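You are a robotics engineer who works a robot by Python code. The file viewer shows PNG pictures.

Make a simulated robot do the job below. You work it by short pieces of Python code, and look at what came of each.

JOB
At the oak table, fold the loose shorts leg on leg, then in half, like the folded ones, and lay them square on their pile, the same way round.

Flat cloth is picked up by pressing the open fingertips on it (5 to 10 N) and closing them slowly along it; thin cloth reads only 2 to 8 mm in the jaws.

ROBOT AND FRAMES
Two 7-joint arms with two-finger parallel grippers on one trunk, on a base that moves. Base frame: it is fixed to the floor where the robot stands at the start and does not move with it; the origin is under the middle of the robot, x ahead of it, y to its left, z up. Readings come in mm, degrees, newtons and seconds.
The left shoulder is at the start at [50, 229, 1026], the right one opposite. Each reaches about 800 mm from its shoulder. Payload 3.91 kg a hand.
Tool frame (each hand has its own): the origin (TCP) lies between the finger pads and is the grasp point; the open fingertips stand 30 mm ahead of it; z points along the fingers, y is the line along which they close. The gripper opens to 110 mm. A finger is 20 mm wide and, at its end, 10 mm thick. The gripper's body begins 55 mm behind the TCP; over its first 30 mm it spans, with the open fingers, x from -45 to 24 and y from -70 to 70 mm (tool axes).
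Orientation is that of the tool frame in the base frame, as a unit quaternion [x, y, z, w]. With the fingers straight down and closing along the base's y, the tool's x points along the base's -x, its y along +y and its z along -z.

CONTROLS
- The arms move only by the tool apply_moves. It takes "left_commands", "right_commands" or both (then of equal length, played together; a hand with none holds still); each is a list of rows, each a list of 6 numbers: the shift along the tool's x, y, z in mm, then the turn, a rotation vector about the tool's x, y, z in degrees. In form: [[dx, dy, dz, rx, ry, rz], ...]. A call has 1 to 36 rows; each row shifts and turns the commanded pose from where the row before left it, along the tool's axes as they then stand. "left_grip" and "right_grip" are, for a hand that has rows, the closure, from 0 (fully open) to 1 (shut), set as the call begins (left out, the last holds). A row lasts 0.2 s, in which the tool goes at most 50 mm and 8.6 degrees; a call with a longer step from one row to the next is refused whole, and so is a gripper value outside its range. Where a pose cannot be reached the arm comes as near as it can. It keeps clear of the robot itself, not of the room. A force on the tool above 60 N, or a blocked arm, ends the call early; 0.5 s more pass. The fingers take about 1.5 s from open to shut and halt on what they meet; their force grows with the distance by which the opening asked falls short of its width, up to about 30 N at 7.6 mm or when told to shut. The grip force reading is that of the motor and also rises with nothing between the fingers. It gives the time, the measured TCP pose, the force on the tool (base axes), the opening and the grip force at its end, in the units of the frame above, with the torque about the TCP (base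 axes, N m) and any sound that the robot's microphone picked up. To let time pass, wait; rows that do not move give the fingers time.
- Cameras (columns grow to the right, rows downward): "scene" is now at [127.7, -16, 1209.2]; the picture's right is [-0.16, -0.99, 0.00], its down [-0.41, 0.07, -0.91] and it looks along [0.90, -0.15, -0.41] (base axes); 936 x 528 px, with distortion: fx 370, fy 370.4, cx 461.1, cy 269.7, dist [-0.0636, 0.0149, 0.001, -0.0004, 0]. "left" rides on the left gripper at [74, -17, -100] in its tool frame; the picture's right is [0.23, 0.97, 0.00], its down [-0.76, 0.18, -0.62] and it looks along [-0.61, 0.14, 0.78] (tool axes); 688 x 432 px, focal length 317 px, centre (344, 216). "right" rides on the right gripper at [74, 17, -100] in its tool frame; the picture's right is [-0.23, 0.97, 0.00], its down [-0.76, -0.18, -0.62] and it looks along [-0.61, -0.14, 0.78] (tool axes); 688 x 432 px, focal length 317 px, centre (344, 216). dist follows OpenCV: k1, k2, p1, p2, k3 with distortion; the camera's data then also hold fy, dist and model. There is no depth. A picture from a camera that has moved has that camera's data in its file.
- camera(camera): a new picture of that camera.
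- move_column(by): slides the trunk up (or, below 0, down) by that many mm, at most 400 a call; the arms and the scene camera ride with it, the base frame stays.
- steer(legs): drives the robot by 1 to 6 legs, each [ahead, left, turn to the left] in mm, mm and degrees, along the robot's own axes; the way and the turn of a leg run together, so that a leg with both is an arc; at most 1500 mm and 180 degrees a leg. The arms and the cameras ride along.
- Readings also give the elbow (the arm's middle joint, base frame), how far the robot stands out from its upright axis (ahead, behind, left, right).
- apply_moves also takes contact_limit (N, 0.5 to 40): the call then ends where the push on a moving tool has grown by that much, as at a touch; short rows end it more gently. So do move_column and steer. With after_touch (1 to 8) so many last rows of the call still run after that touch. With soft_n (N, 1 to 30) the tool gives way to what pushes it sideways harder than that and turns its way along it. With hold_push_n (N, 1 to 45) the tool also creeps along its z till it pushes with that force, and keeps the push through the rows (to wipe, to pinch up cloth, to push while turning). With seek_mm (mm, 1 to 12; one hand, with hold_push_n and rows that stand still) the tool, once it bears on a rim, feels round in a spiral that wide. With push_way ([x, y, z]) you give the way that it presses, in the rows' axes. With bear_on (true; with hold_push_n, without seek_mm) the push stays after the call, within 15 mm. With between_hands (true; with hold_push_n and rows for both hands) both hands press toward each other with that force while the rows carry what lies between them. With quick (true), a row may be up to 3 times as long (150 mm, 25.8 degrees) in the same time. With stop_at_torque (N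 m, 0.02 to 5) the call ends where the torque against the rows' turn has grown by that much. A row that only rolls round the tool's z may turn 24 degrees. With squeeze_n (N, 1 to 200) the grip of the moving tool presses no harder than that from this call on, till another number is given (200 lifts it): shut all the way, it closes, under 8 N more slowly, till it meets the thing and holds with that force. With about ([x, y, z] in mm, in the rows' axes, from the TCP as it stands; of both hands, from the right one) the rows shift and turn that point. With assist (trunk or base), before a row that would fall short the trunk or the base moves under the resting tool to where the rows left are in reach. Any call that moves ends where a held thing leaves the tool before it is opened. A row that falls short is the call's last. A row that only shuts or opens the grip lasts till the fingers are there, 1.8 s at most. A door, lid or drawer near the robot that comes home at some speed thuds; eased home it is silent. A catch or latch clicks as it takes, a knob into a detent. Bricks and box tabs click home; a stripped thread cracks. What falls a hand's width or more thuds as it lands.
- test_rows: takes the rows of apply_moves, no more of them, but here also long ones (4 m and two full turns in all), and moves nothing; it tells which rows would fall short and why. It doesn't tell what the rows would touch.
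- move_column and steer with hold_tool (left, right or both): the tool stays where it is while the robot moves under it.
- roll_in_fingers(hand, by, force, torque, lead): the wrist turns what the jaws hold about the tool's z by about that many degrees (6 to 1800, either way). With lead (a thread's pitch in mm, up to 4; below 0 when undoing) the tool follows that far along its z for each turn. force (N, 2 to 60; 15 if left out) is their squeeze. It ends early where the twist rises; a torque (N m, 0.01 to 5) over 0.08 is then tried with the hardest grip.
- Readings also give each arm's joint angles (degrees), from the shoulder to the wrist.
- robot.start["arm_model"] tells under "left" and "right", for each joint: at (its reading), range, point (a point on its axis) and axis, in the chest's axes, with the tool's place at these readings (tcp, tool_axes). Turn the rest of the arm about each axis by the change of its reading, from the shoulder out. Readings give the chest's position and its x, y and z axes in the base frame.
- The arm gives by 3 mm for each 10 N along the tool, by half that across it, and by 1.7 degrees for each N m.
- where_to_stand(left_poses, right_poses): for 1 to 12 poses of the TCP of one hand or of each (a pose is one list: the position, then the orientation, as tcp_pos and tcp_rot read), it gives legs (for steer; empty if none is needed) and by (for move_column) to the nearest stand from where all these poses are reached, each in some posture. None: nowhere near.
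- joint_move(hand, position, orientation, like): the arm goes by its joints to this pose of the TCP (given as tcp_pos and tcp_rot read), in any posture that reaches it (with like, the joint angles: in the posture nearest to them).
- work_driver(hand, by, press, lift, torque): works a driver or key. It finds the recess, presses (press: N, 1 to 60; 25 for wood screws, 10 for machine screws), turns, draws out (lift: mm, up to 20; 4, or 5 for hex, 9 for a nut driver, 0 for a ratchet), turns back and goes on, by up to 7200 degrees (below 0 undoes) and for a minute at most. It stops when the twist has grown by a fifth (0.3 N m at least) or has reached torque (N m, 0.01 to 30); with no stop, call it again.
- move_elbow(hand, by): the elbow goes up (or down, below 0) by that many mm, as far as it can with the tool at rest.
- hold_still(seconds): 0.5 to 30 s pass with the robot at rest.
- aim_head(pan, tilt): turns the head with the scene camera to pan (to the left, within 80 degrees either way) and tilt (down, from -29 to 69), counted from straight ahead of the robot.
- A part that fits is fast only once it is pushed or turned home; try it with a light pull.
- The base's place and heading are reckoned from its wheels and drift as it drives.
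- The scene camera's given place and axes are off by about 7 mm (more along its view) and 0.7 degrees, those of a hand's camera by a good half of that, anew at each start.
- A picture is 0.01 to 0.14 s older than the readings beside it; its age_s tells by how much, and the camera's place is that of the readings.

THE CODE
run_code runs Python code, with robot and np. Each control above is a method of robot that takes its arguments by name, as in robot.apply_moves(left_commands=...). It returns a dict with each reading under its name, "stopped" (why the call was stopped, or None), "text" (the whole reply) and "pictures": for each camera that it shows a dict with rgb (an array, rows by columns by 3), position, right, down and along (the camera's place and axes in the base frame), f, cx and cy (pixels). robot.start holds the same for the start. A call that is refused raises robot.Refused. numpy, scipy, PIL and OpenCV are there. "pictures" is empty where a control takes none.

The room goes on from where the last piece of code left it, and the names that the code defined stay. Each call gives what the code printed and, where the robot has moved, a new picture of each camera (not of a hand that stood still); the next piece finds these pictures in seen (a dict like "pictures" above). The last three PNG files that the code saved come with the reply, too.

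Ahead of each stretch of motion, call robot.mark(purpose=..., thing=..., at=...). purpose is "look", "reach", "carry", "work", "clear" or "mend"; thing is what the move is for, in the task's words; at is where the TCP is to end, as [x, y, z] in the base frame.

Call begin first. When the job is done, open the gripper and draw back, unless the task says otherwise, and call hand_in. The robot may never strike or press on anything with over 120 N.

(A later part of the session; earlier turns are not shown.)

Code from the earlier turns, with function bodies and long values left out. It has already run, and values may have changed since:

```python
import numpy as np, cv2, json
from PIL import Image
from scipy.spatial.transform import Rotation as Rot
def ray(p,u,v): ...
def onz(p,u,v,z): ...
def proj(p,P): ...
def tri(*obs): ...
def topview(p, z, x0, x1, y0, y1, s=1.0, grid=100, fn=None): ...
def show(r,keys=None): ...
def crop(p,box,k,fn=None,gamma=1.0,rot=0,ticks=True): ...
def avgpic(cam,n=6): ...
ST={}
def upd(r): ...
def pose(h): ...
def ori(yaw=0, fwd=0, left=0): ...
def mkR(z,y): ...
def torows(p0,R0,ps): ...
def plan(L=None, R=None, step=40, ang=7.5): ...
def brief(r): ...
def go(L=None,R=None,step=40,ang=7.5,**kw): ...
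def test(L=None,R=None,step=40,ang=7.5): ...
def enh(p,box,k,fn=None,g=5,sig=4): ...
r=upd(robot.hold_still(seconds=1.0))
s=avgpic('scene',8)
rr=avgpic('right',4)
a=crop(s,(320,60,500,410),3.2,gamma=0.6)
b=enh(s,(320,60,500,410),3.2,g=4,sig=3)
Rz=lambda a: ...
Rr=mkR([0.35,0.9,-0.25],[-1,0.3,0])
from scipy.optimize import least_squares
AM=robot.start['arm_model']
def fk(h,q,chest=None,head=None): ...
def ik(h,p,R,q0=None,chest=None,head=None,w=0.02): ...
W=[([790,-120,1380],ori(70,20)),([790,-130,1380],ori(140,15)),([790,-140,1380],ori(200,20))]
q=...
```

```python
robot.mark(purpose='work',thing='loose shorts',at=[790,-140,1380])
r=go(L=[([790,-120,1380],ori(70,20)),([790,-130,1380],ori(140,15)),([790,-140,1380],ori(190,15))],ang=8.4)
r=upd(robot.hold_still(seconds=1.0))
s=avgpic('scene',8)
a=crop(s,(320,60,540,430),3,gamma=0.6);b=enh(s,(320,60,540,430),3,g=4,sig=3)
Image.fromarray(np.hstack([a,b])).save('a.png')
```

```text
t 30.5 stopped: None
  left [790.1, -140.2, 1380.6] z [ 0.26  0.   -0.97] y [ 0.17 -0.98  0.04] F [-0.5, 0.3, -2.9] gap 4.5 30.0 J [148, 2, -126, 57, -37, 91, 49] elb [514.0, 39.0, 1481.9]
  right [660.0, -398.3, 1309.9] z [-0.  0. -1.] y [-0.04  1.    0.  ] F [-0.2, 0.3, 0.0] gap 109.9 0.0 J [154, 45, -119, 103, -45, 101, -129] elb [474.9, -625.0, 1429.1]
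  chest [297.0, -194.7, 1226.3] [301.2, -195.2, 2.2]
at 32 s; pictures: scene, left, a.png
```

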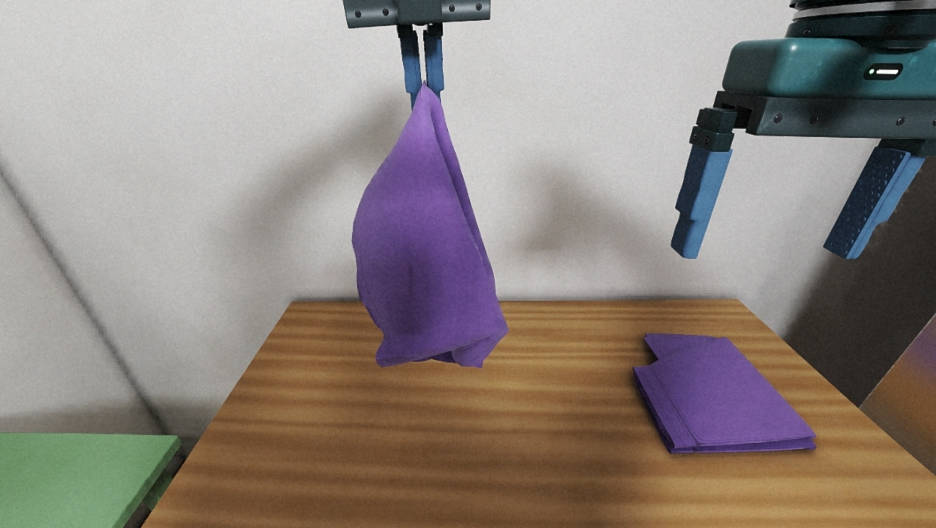

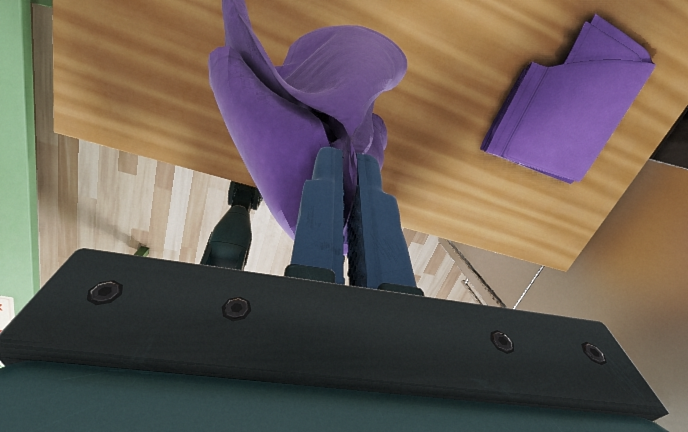

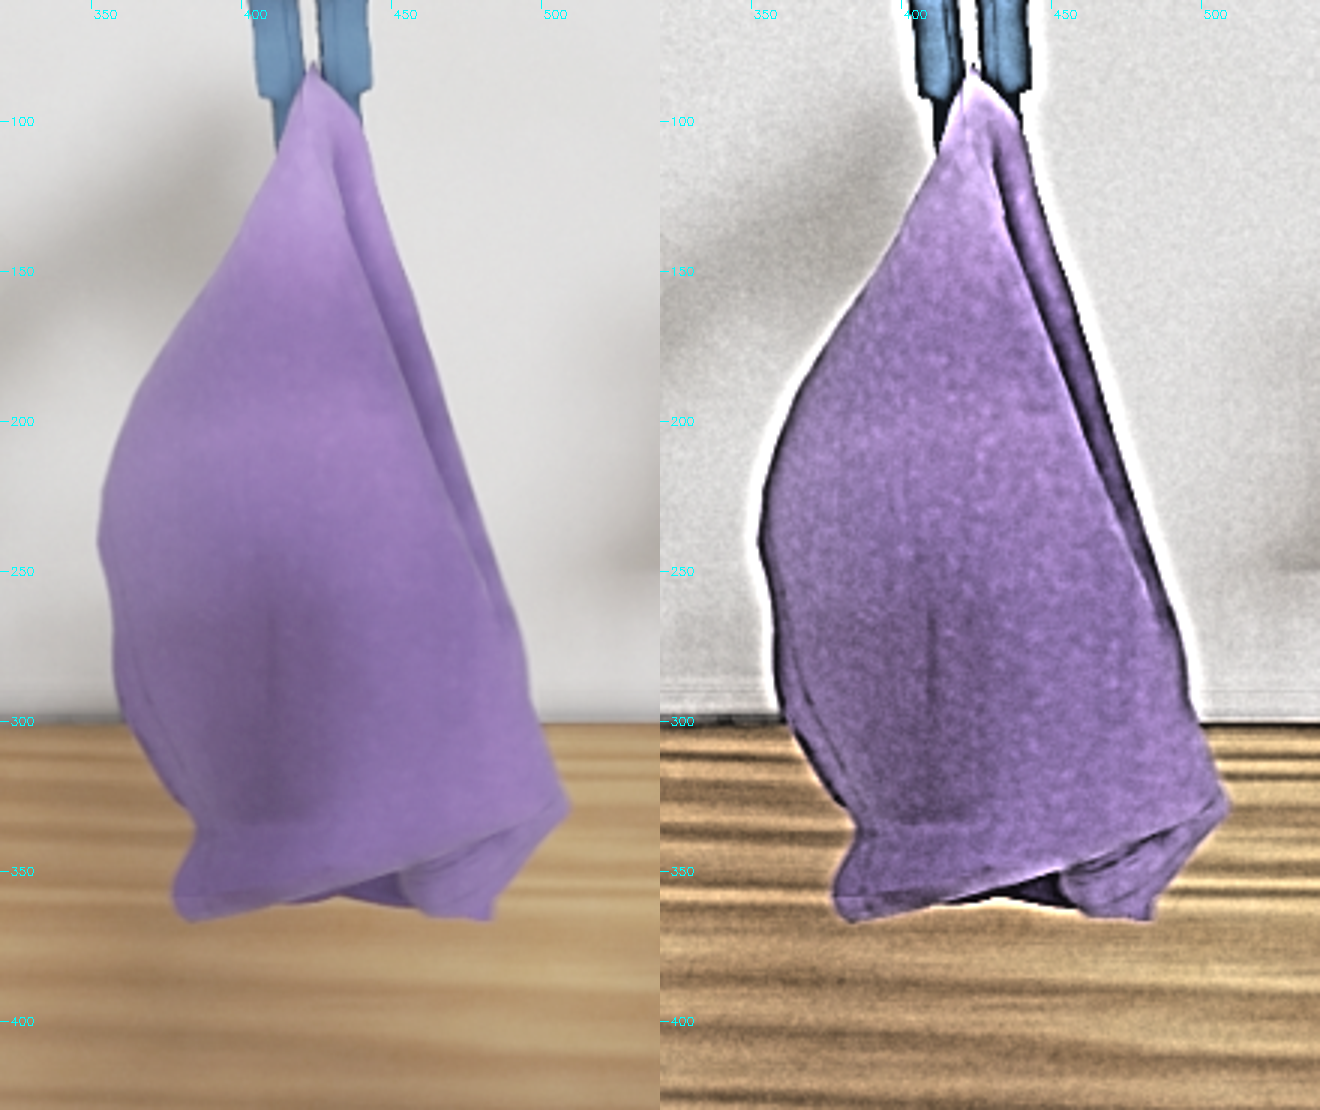

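```python
def onx(p,u,v,x):
    o,r=ray(p,u,v); return o+r*(x-o[0])/r[0]
for x in(750,800,850): print([onx(s,u,v,x).round() for u,v in[(485,366),(508,328),(383,366)]])
Rr=ori(-90,0,0);Rr=Rz(-10)*ori(-90,0,78)
print(Rr.as_matrix().round(2))
W=[([720,-420,1230],ori(-50,10,25)),([770,-400,1075],Rr)]
test(R=W)
q=None
for p,R in W:
    q,e1,e2=ik('right',np.array(p),R,q);print(q,e1,e2,fk('right',q)[2][3].round(),fk('right',q)[2][5].round())
```

```text
[array([ 750., -205., 1079.]), array([ 750., -229., 1138.]), array([ 750.,  -81., 1074.])]
[array([ 800., -208., 1030.]), array([ 800., -235., 1098.]), array([ 800.,  -64., 1024.])]
[array([ 850., -210.,  981.]), array([ 850., -241., 1058.]), array([850., -48., 974.])]
[[ 0.04  0.98  0.17]
 [ 0.2  -0.17  0.96]
 [ 0.98  0.   -0.21]]
every row is in reach
[ 151.   62. -131.  110.  -50.   72.  -89.] 0.0 0.0 [ 455. -685. 1359.] [ 687. -499. 1401.]
[ 102.   69. -126.   98.    7.   49. -113.] 0.0 0.0 [ 493. -700. 1241.] [ 739. -583. 1114.]
at 33 s; pictures: scene
```

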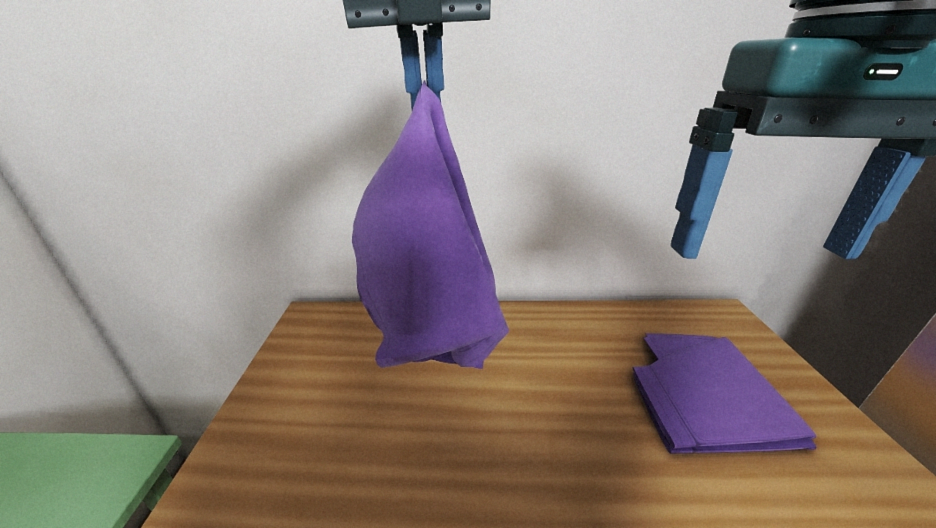

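```python
robot.mark(purpose='reach',thing='loose shorts',at=[770,-400,1105])
r=go(R=[([720,-420,1230],ori(-50,10,25)),([770,-400,1105],Rz(-10)*ori(-90,0,88))],ang=8.4)
rr=avgpic('right',8);s=avgpic('scene',8)
a=crop(rr,(200,0,500,260),3,gamma=0.6);b=enh(rr,(200,0,500,260),3,g=4,sig=3)
Image.fromarray(np.hstack([a,b])).save('a.png')
```

```text
t 36.8 stopped: None
  left [790.5, -139.7, 1380.2] z [ 0.26  0.   -0.97] y [ 0.16 -0.99  0.04] F [-0.2, 0.3, -2.8] gap 4.5 30.0 J [148, 2, -126, 57, -37, 91, 49] elb [514.0, 39.0, 1480.7]
  right [770.7, -400.3, 1105.2] z [ 0.18  0.98 -0.04] y [ 0.98 -0.18 -0.  ] F [-0.4, -0.3, 0.2] gap 109.9 0.1 J [95, 71, -117, 98, 13, 53, -116] elb [484.9, -704.0, 1226.9]
  chest [297.2, -194.6, 1225.0] [301.2, -195.2, 2.2]
at 37 s; pictures: scene, right, a.png
```

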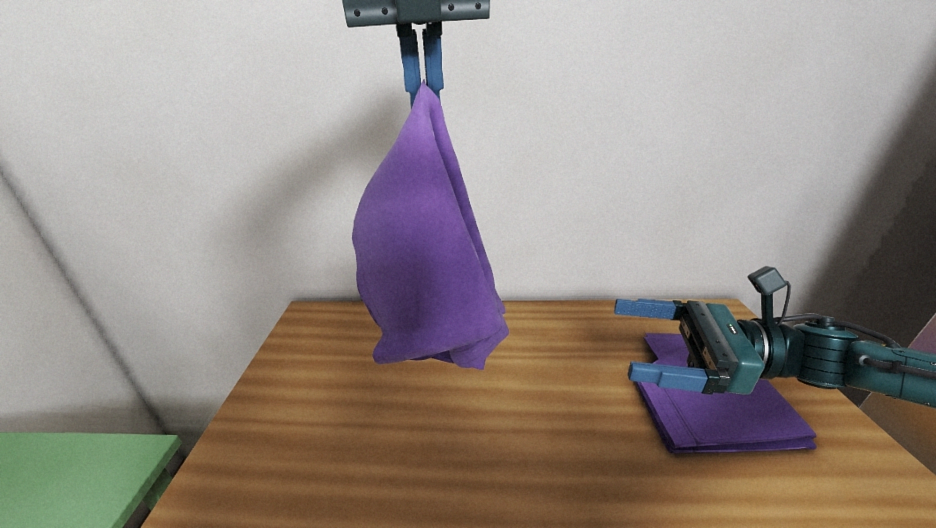

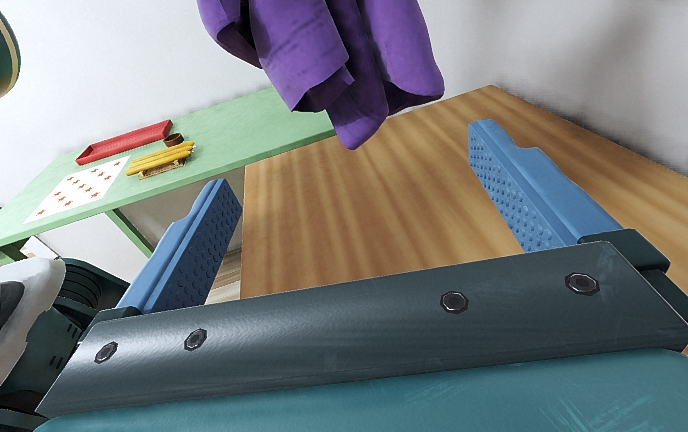

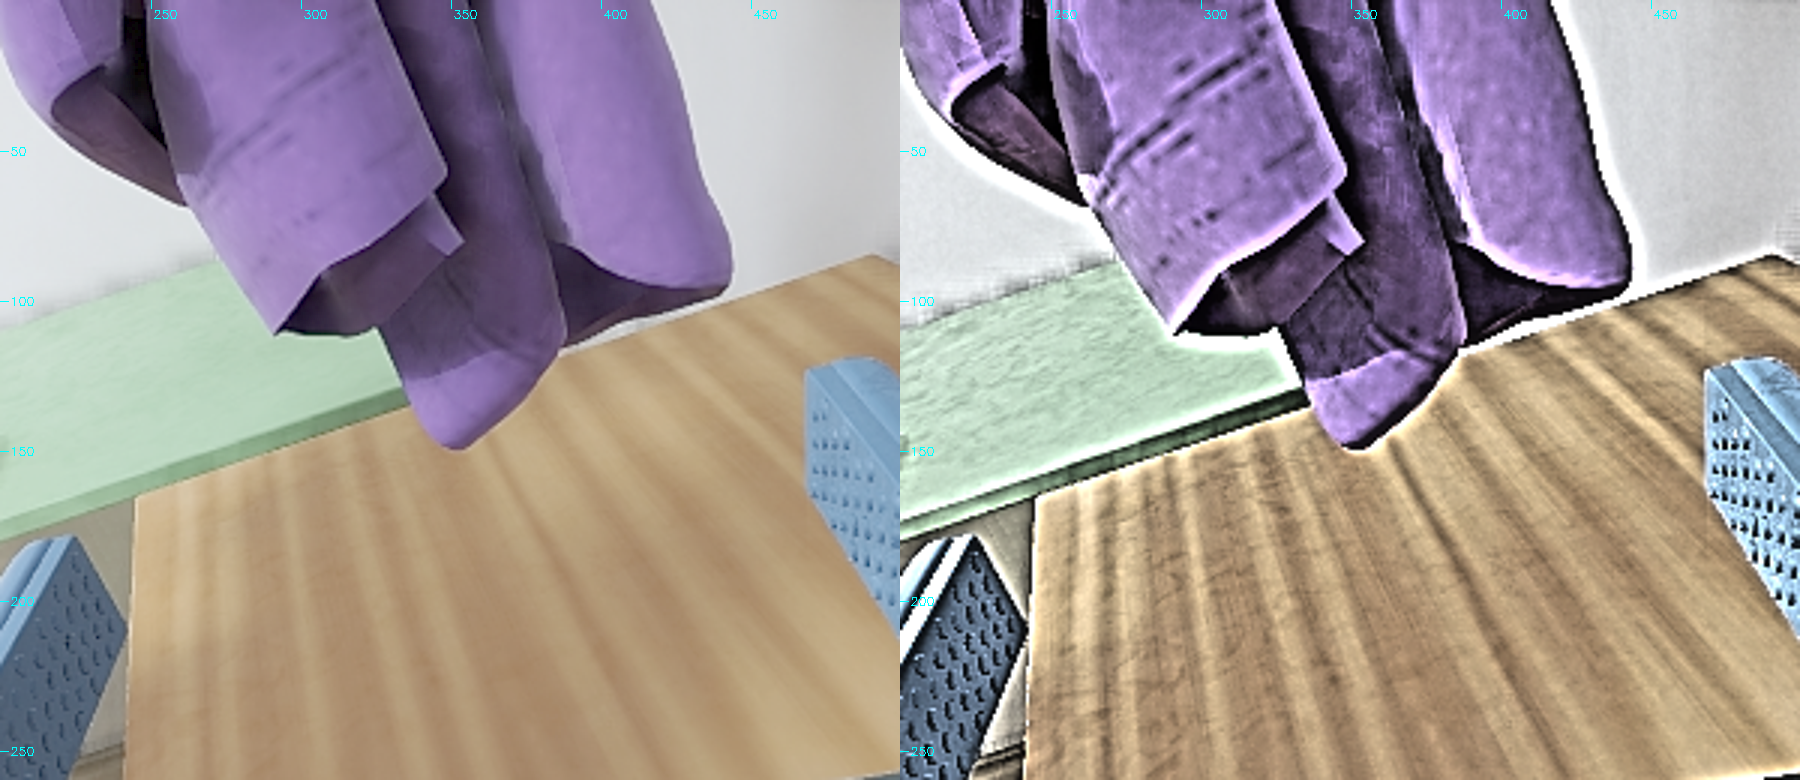

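```python
r=upd(robot.hold_still(seconds=1.0))
rr=avgpic('right',10);s=avgpic('scene',10);l=avgpic('left',6)
a=crop(rr,(230,0,410,160),5,gamma=0.5);b=enh(rr,(230,0,410,160),5,g=4,sig=3)
Image.fromarray(np.hstack([a,b])).save('a.png')
a=crop(s,(410,280,520,380),8,gamma=0.5);b=enh(s,(410,280,520,380),8,g=4,sig=3)
Image.fromarray(np.hstack([a,b])).save('b.png')
def epi(p1,u,v,p2,ds):
    o,r=ray(p1,u,v);return [((o+r*d).round().tolist(),proj(p2,o+r*d)[0].round().tolist()) for d in ds]
for uv in[(291,111),(352,149),(348,58),(440,95)]:
    print(uv);[print('  ',e) for e in epi(rr,*uv,s,range(240,440,30))]
```

```text
(291, 111)
   ([754.0, -273.0, 1104.0], [544.0, 349.0])
   ([752.0, -245.0, 1094.0], [519.0, 356.0])
   ([750.0, -217.0, 1084.0], [495.0, 363.0])
   ([748.0, -189.0, 1074.0], [471.0, 369.0])
   ([746.0, -160.0, 1064.0], [448.0, 376.0])
   ([744.0, -132.0, 1054.0], [425.0, 382.0])
   ([742.0, -104.0, 1044.0], [403.0, 388.0])
(352, 149)
   ([789.0, -289.0, 1069.0], [549.0, 351.0])
   ([791.0, -263.0, 1055.0], [527.0, 358.0])
   ([793.0, -236.0, 1041.0], [507.0, 364.0])
   ([796.0, -210.0, 1026.0], [487.0, 370.0])
   ([798.0, -184.0, 1012.0], [468.0, 376.0])
   ([800.0, -158.0, 998.0], [449.0, 381.0])
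   ([803.0, -131.0, 983.0], [432.0, 386.0])
(348, 58)
   ([802.0, -269.0, 1125.0], [536.0, 310.0])
   ([806.0, -240.0, 1118.0], [513.0, 312.0])
   ([810.0, -211.0, 1110.0], [490.0, 314.0])
   ([815.0, -182.0, 1103.0], [467.0, 316.0])
   ([819.0, -153.0, 1095.0], [446.0, 318.0])
   ([823.0, -125.0, 1088.0], [425.0, 320.0])
   ([827.0, -96.0, 1081.0], [405.0, 322.0])
(440, 95)
   ([855.0, -294.0, 1092.0], [547.0, 307.0])
   ([866.0, -269.0, 1080.0], [527.0, 309.0])
   ([876.0, -243.0, 1069.0], [509.0, 310.0])
   ([887.0, -218.0, 1057.0], [491.0, 312.0])
   ([898.0, -192.0, 1046.0], [475.0, 313.0])
   ([908.0, -166.0, 1034.0], [459.0, 315.0])
   ([919.0, -141.0, 1023.0], [444.0, 316.0])
at 38 s; pictures: scene, a.png, b.png
```

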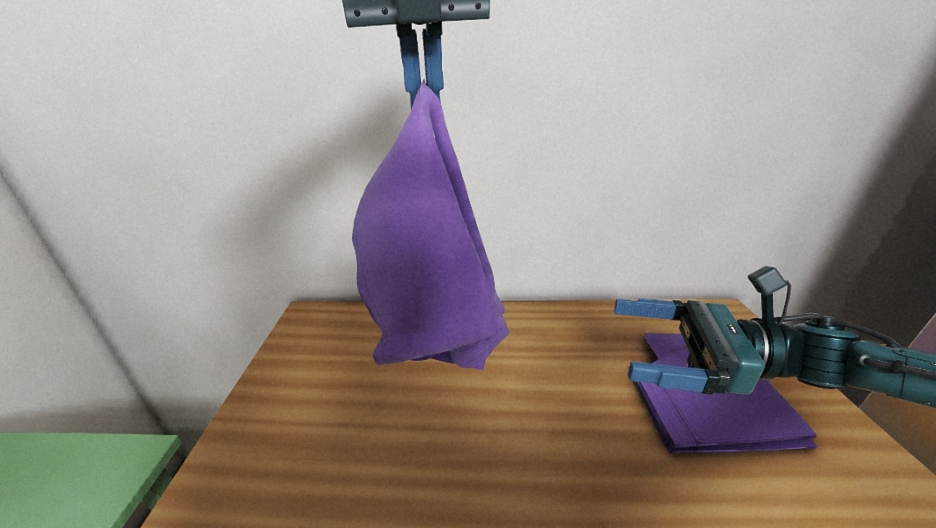

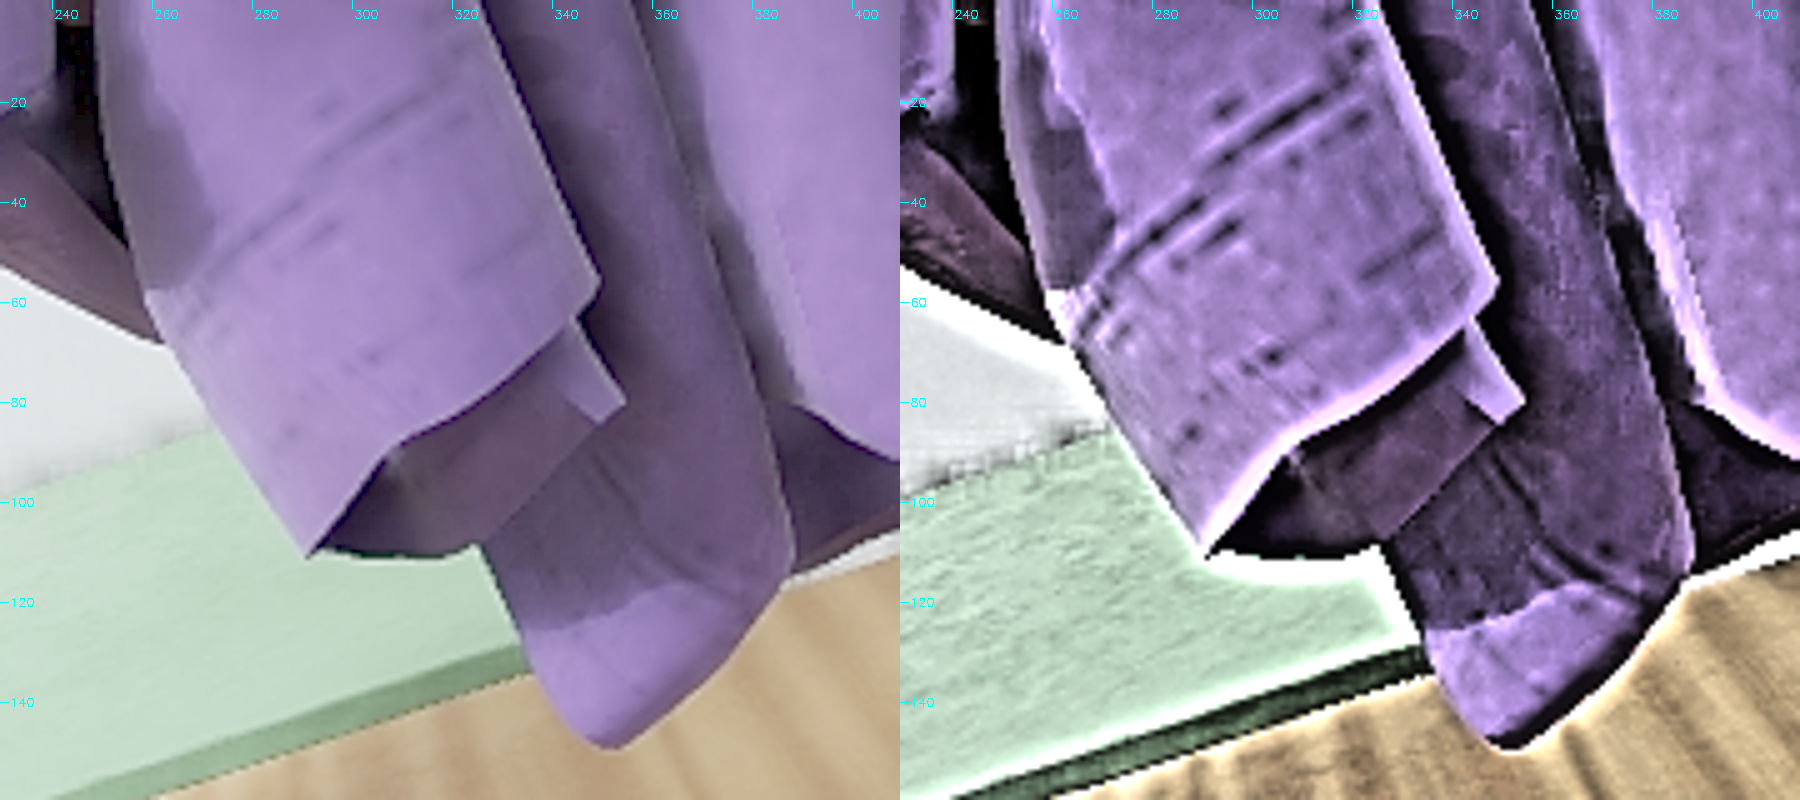

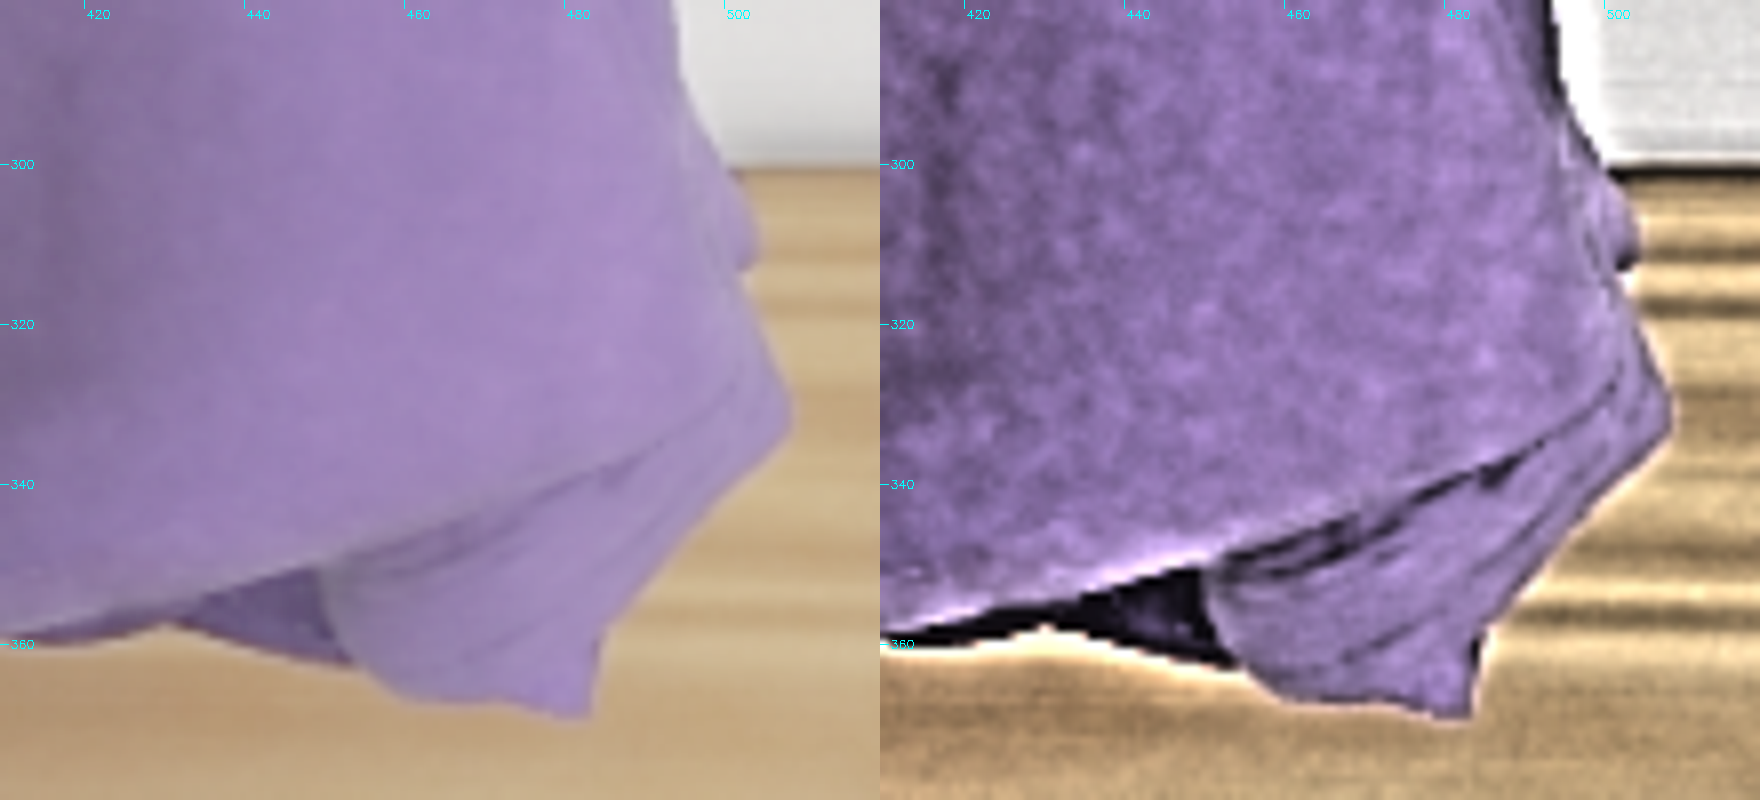

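```python
print(tri((rr,352,149),(s,483,369)))
for uv in[(335,128),(327,108),(378,124),(388,113),(410,103)]:
    print(uv);[print('  ',e) for e in epi(rr,*uv,s,range(300,440,20))]
a=crop(l,(190,0,430,250),4,'a.png',gamma=0.6)
print(proj(l,[[796,-205,1025],[748,-189,1074]]))
```

```text
(array([ 796.8, -205.3, 1024.6]), [1.3, 1.3])
(335, 128)
   ([784.0, -226.0, 1060.0], [500.0, 358.0])
   ([785.0, -208.0, 1052.0], [486.0, 362.0])
   ([785.0, -190.0, 1044.0], [472.0, 365.0])
   ([786.0, -171.0, 1036.0], [458.0, 369.0])
   ([787.0, -153.0, 1027.0], [445.0, 372.0])
   ([788.0, -135.0, 1019.0], [432.0, 376.0])
   ([789.0, -117.0, 1011.0], [419.0, 379.0])
(327, 108)
   ([782.0, -219.0, 1077.0], [495.0, 349.0])
   ([783.0, -200.0, 1070.0], [480.0, 352.0])
   ([783.0, -181.0, 1063.0], [466.0, 355.0])
   ([784.0, -163.0, 1056.0], [452.0, 359.0])
   ([785.0, -144.0, 1049.0], [438.0, 362.0])
   ([786.0, -125.0, 1042.0], [424.0, 365.0])
   ([786.0, -107.0, 1035.0], [411.0, 368.0])
(378, 124)
   ([822.0, -233.0, 1055.0], [504.0, 341.0])
   ([825.0, -215.0, 1047.0], [491.0, 344.0])
   ([829.0, -198.0, 1038.0], [478.0, 347.0])
   ([832.0, -180.0, 1029.0], [466.0, 349.0])
   ([836.0, -162.0, 1021.0], [454.0, 352.0])
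   ([839.0, -144.0, 1012.0], [442.0, 354.0])
   ([843.0, -127.0, 1004.0], [431.0, 356.0])
(388, 113)
   ([832.0, -232.0, 1062.0], [503.0, 333.0])
   ([837.0, -214.0, 1054.0], [490.0, 335.0])
   ([841.0, -197.0, 1046.0], [477.0, 337.0])
   ([845.0, -179.0, 1038.0], [465.0, 339.0])
   ([849.0, -161.0, 1029.0], [453.0, 341.0])
   ([853.0, -143.0, 1021.0], [442.0, 343.0])
   ([858.0, -125.0, 1013.0], [431.0, 345.0])
(410, 103)
   ([852.0, -235.0, 1066.0], [505.0, 322.0])
   ([858.0, -218.0, 1059.0], [492.0, 323.0])
   ([863.0, -200.0, 1051.0], [480.0, 325.0])
   ([869.0, -183.0, 1043.0], [468.0, 326.0])
   ([874.0, -165.0, 1035.0], [457.0, 328.0])
   ([880.0, -148.0, 1027.0], [446.0, 329.0])
   ([885.0, -130.0, 1019.0], [435.0, 331.0])
[[362.13285337 122.32778408]
 [342.85356521 157.30856433]]
at 38 s; pictures: a.png
```

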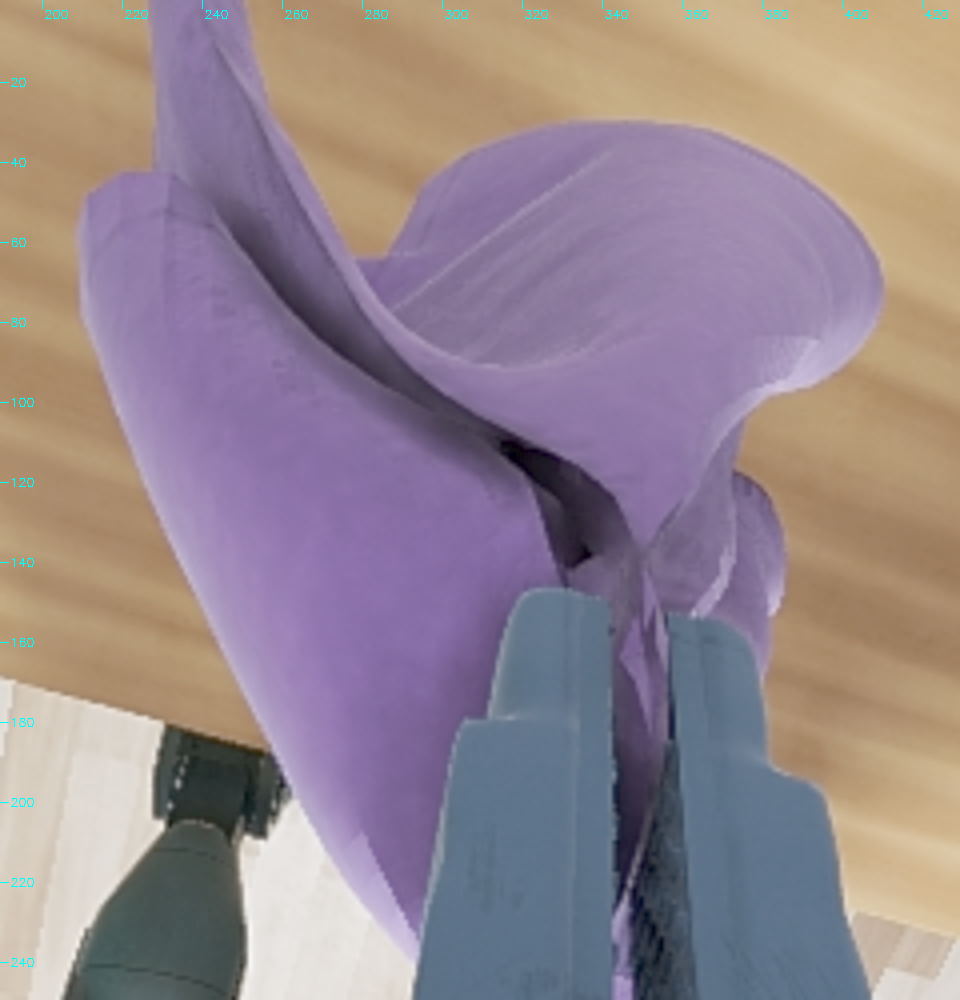

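```python
rA=rr;sA=s
R2=Rz(-50)*ori(-90,0,90)
print(R2.as_matrix().round(2))
W=[([722,-275,1025],R2)]
test(R=W)
robot.mark(purpose='reach',thing='waist corner of the loose shorts',at=[800,-200,1037])
r=go(R=W,right_grip=0.5)
rr=avgpic('right',8);s=avgpic('scene',8)
a=crop(rr,(220,0,460,200),3.7,gamma=0.55);b=enh(rr,(220,0,460,200),3.7,g=4,sig=3)
Image.fromarray(np.hstack([a,b])).save('a.png')
print(proj(rr,[[797,-205,1025]]))
```

```text
[[ 0.    0.64  0.77]
 [ 0.   -0.77  0.64]
 [ 1.    0.   -0.  ]]
every row is in reach
t 40.4 stopped: None
  left [790.7, -139.8, 1380.0] z [ 0.26  0.   -0.97] y [ 0.16 -0.99  0.04] F [0.1, 0.6, -2.7] gap 4.5 30.1 J [148, 2, -126, 57, -37, 91, 49] elb [514.0, 39.0, 1482.2]
  right [721.8, -274.8, 1025.1] z [0.77 0.64 0.  ] y [ 0.64 -0.77 -0.  ] F [-0.2, -0.5, -0.4] gap 55.3 0.1 J [-7, 33, -24, 129, 21, -15, -174] elb [350.1, -585.0, 962.0]
  chest [297.2, -194.6, 1225.5] [301.2, -195.2, 2.2]
[[336.74719844 115.85538324]]
at 41 s; pictures: scene, right, a.png
```

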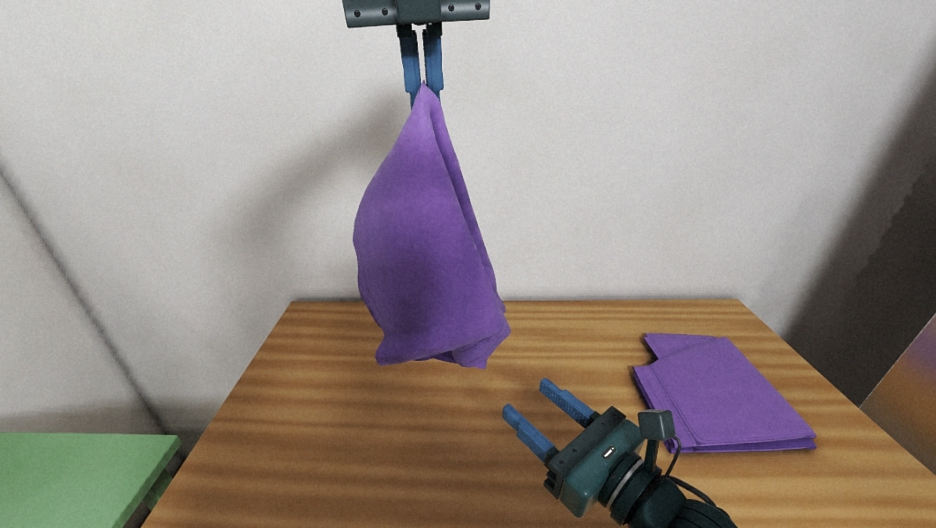

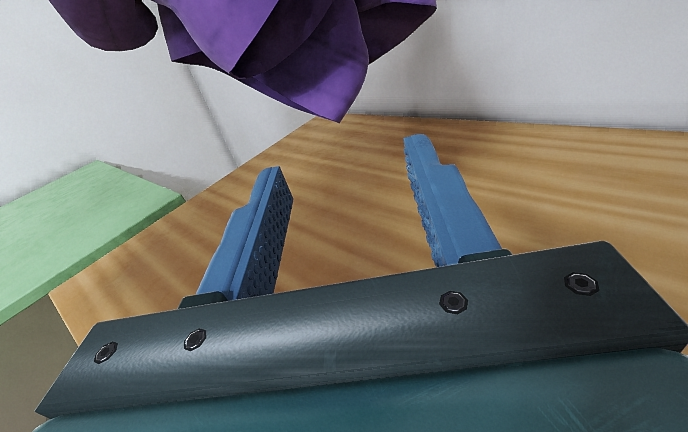

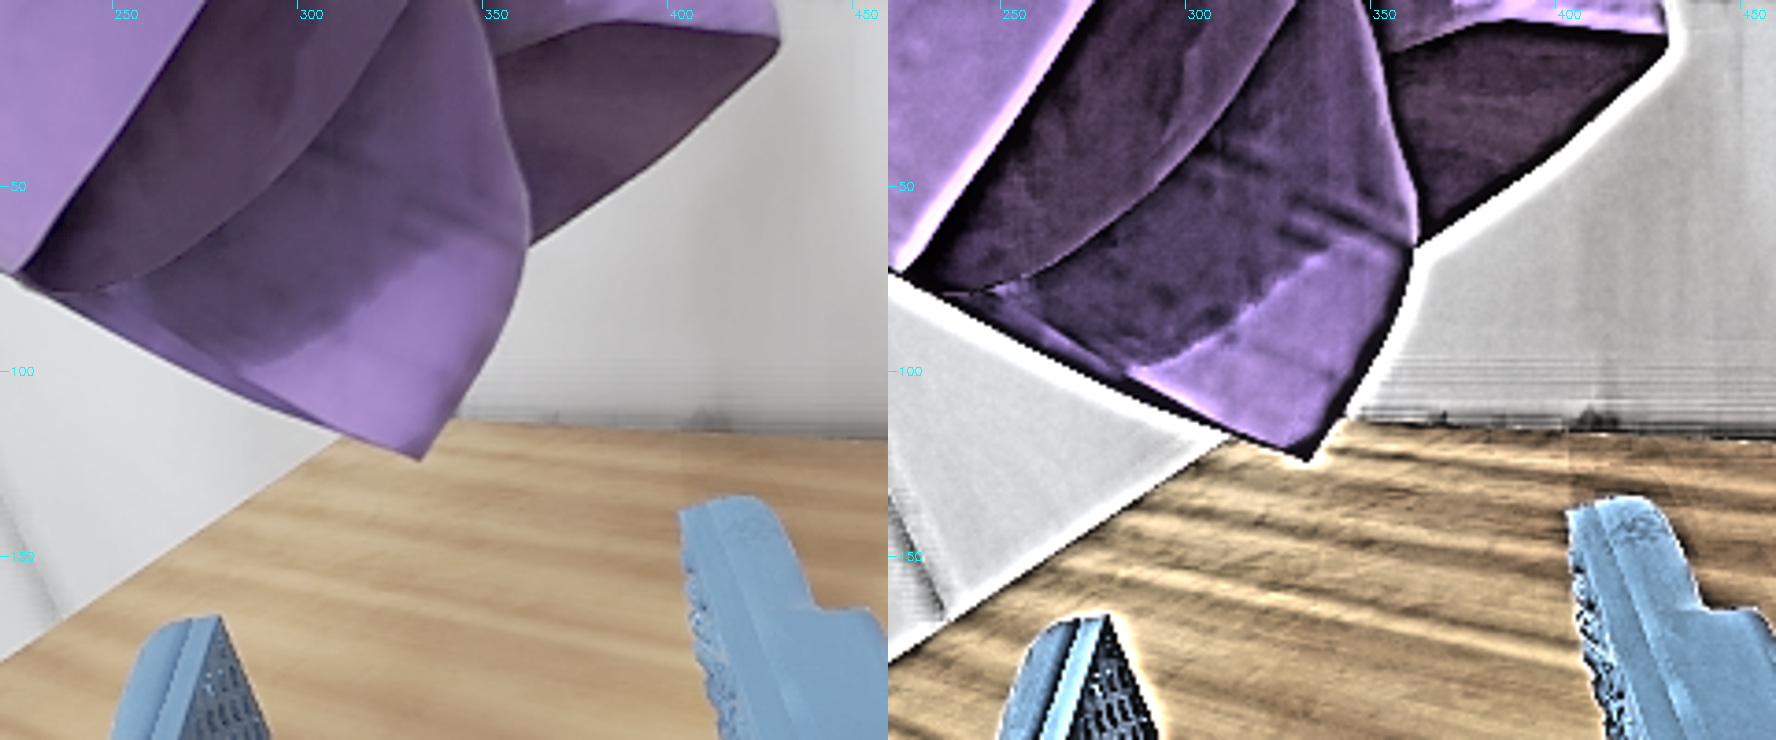

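```python
print('corner',tri((rr,333,124),(rA,352,149)),tri((rr,333,124),(s,485,368.5)))
print('band end',tri((rr,361,65),(rA,378,121)))
print('line mid',tri((rr,329,53),(rA,358,108)),tri((rr,306,39),(rA,346,90)))
print('shadow edge at waist',tri((rr,283,99),(rA,335,125)))
print('fold',tri((rr,230,72),(rA,291,111)),tri((rr,230,72),(s,458,363)))
print('far',tri((rr,430,10),(rA,440,95)))
for uv in[(290,107),(240,82)]:
    print(uv);[print('  ',e) for e in epi(rr,*uv,s,range(180,300,20))]
crop(s,(410,280,520,380),8,'b.png',gamma=0.5);
```

```text
corner (array([ 796.6, -199.6, 1019.6]), [0.7, 0.7]) (array([ 794.2, -206.6, 1024.8]), [4.1, 4.1])
band end (array([ 827.1, -207.8, 1046.4]), [0.4, 0.4])
line mid (array([ 812.2, -196.1, 1059.4]), [0.3, 0.3]) (array([ 806.7, -183.2, 1072.2]), [3.1, 3.1])
shadow edge at waist (array([ 787.3, -168.1, 1038.2]), [0.7, 0.7])
fold (array([ 748.3, -183.9, 1070.7]), [1.2, 1.2]) (array([ 758.4, -171.4, 1069.5]), [3.3, 3.3])
far (array([ 882.1, -229.3, 1062.9]), [0.3, 0.3])
(290, 107)
   ([757.0, -214.0, 1048.0], [491.0, 380.0])
   ([769.0, -198.0, 1043.0], [478.0, 376.0])
   ([780.0, -183.0, 1037.0], [466.0, 372.0])
   ([791.0, -167.0, 1031.0], [455.0, 369.0])
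   ([803.0, -152.0, 1026.0], [445.0, 365.0])
   ([814.0, -136.0, 1020.0], [435.0, 362.0])
(240, 82)
   ([743.0, -199.0, 1066.0], [480.0, 377.0])
   ([753.0, -182.0, 1063.0], [466.0, 373.0])
   ([763.0, -165.0, 1059.0], [452.0, 369.0])
   ([773.0, -148.0, 1056.0], [440.0, 365.0])
   ([782.0, -131.0, 1052.0], [428.0, 361.0])
   ([792.0, -114.0, 1048.0], [416.0, 358.0])
at 41 s; pictures: b.png
```

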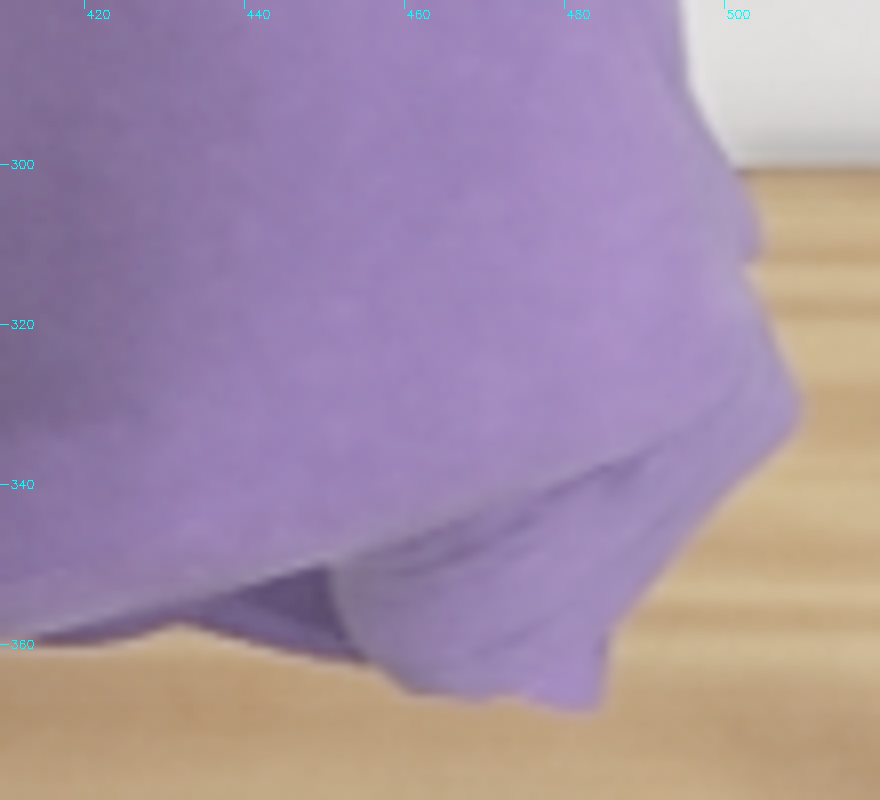

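```python
nrm=lambda v:np.array(v,float)/np.linalg.norm(v)
C=np.array([796.5,-201,1021]);e2=nrm([30,-8,27]);e1=nrm([-9,32,18]);n=nrm(np.cross(e2,e1))
zt=nrm([0.55,0.6,0.58]);Rg=mkR(zt,-n);print(Rg.as_matrix().round(2))
P=C+25*nrm(e1+e2);G=P-15*zt;pre=G-50*zt;print(G,pre)
test(R=[(pre,Rg),(G,Rg)])
q,a,b=ik('right',pre,Rg);print(q,a,b,[p.round() for p in fk('right',q)[2][3:6]])
```

```text
[[ 0.67  0.5   0.55]
 [-0.73  0.32  0.6 ]
 [ 0.12 -0.81  0.58]]
[ 797.03949615 -198.3264803  1032.57520504] [ 769.52435866 -228.34299393 1003.55924187]
every row is in reach
[ 17.  27. -51.  90.  29.  45. -96.] 0.0 0.0 [array([ 456., -545.,  958.]), array([ 526., -485.,  926.]), array([ 664., -338.,  895.])]
at 41 s; pictures: scene
```

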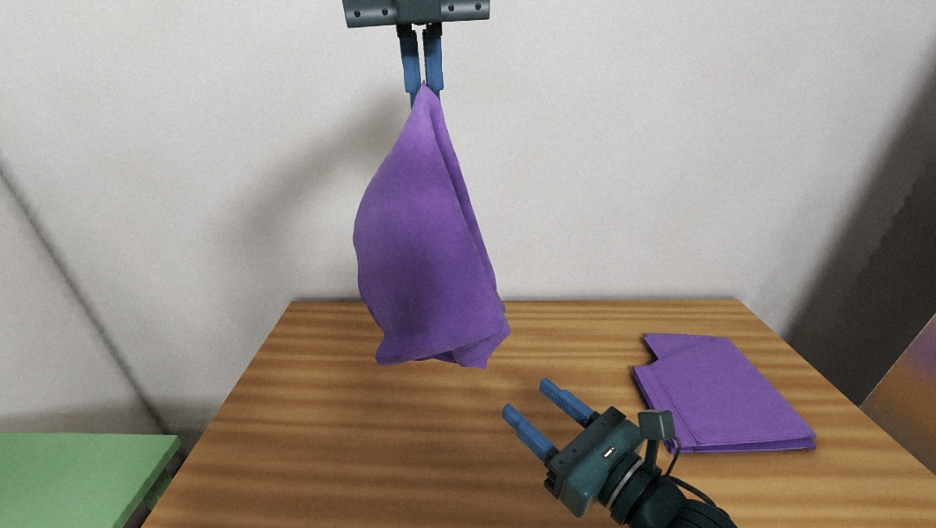

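```python
r=go(R=[(pre,Rg)],right_grip=0.58)
rB=rr
rr=avgpic('right',6);s=avgpic('scene',6)
a=crop(rr,(220,0,460,260),3.7,gamma=0.55)
Image.fromarray(a).save('a.png')
crop(s,(410,280,560,440),6,'b.png',gamma=0.5);
print(proj(rr,[C,P,G+30*zt]))
```

```text
t 44.1 stopped: None
  left [790.5, -139.7, 1380.2] z [ 0.26  0.   -0.97] y [ 0.16 -0.99  0.04] F [-0.5, 0.3, -2.9] gap 4.5 30.4 J [148, 2, -126, 57, -37, 91, 49] elb [514.1, 39.0, 1481.0]
  right [769.3, -227.8, 1003.1] z [0.55 0.6  0.58] y [ 0.49  0.33 -0.8 ] F [0.3, -0.3, -0.6] gap 46.5 0.2 J [21, 30, -57, 90, 37, 48, -101] elb [470.9, -557.0, 970.0]
  chest [297.2, -194.6, 1225.2] [301.2, -195.2, 2.2]
[[361.45299149 152.15455453]
 [345.43263085 135.6453908 ]
 [345.46253475 124.80209982]]
at 44 s; pictures: scene, right, a.png, b.png
```

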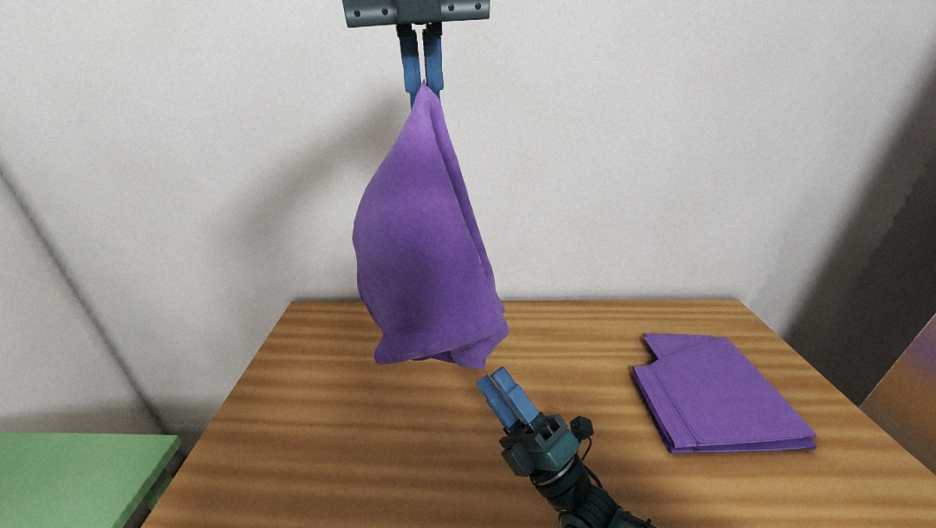

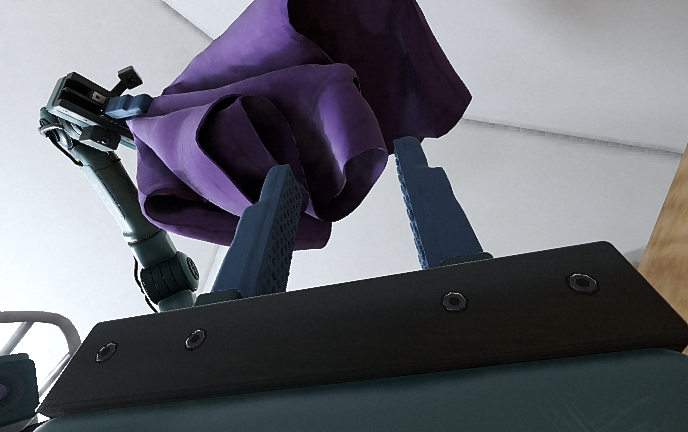

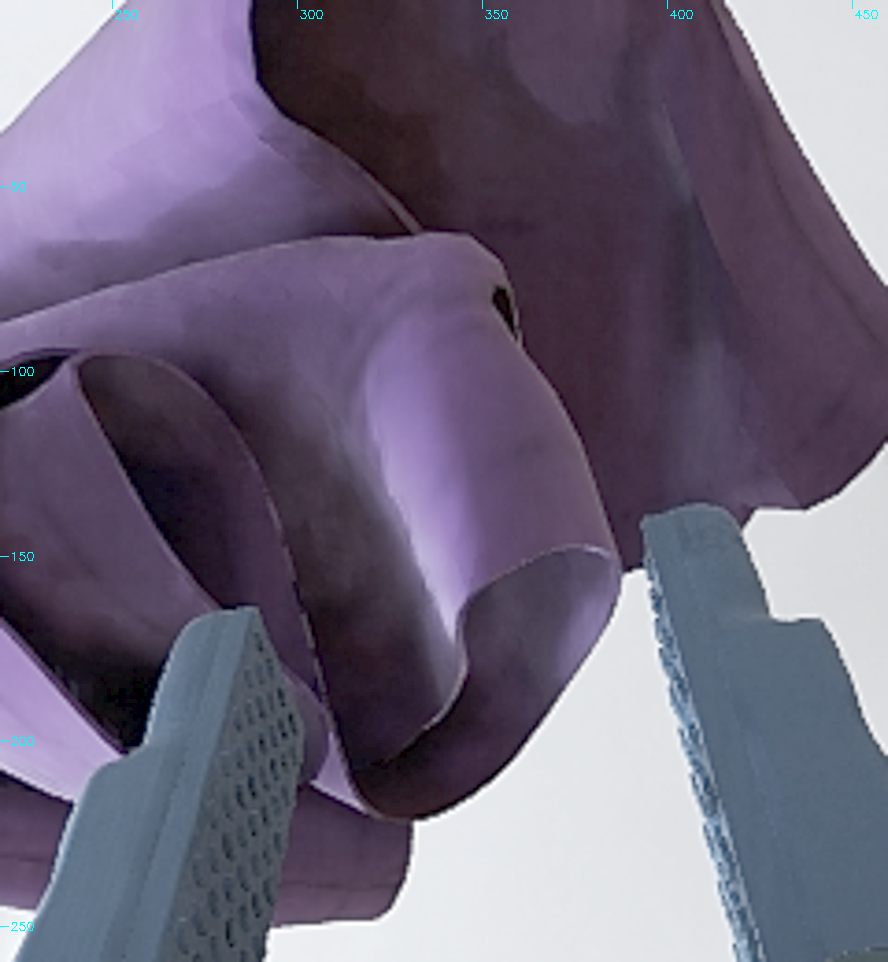

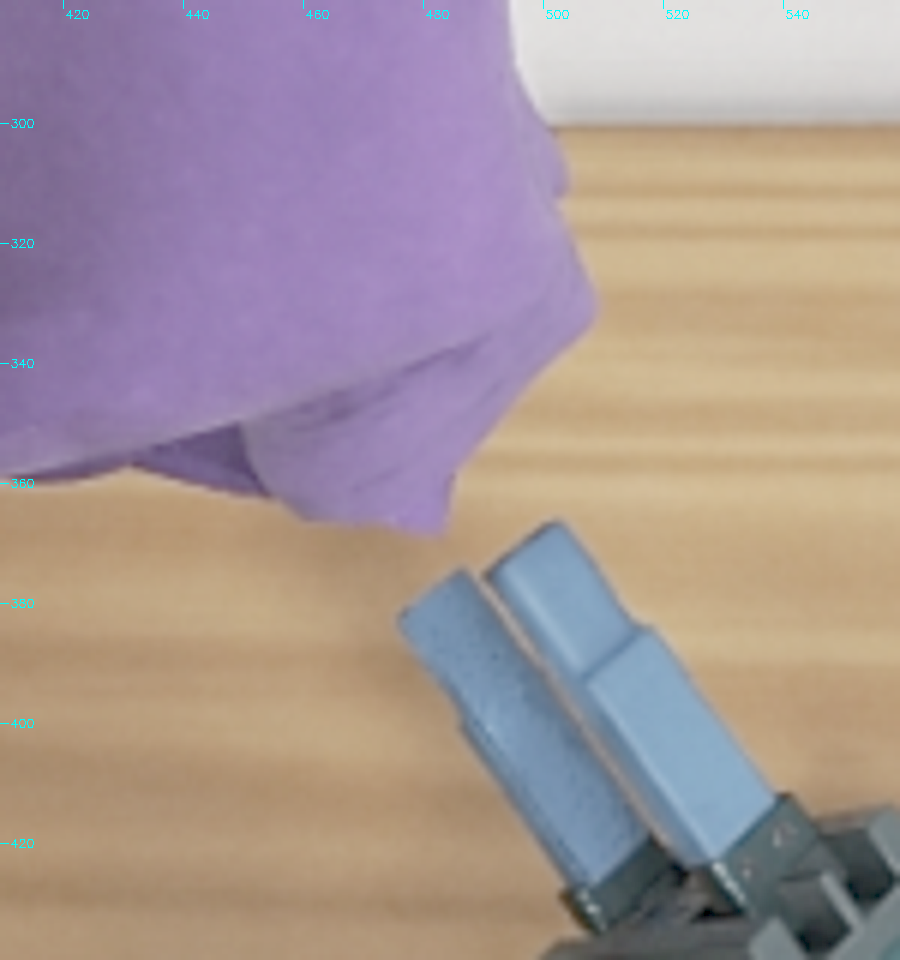

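```python
def intool(h,P):
    p,R=pose(h);return R.inv().apply(np.array(P,float)-p).round(1)
for nm,o in{'corner':((rr,385,149),(rB,333,124)),'corner s':((rr,385,149),(s,483.5,368.5)),'band end':((rr,358,88),(rB,361,65))}.items():
    P_,e=tri(*o);print(nm,P_,e,intool('right',P_))
p,R=pose('right')
im=rr['rgb'].copy()
for dy in(-23,23):
  for dz in(50,80):
    uv=proj(rr,[p+R.apply([dx,dy,dz]) for dx in(-10,10)]).round().astype(int)
    cv2.line(im,tuple(uv[0].tolist()),tuple(uv[1].tolist()),(255,255,0) if dz==80 else (0,255,0),1)
crop(im,(220,0,460,260),3.7,'a.png',gamma=0.55);
```

```text
corner [ 803.2 -191.8 1014.6] [0.8, 0.8] [-1.9 19.4 46.9]
corner s [ 804.2 -203.4 1013.1] [5.7, 5.7] [ 7.  17.3 39.6]
band end [ 833.1 -197.5 1041.9] [4.4, 4.4] [25.6 10.4 75.7]
at 44 s; pictures: a.png
```

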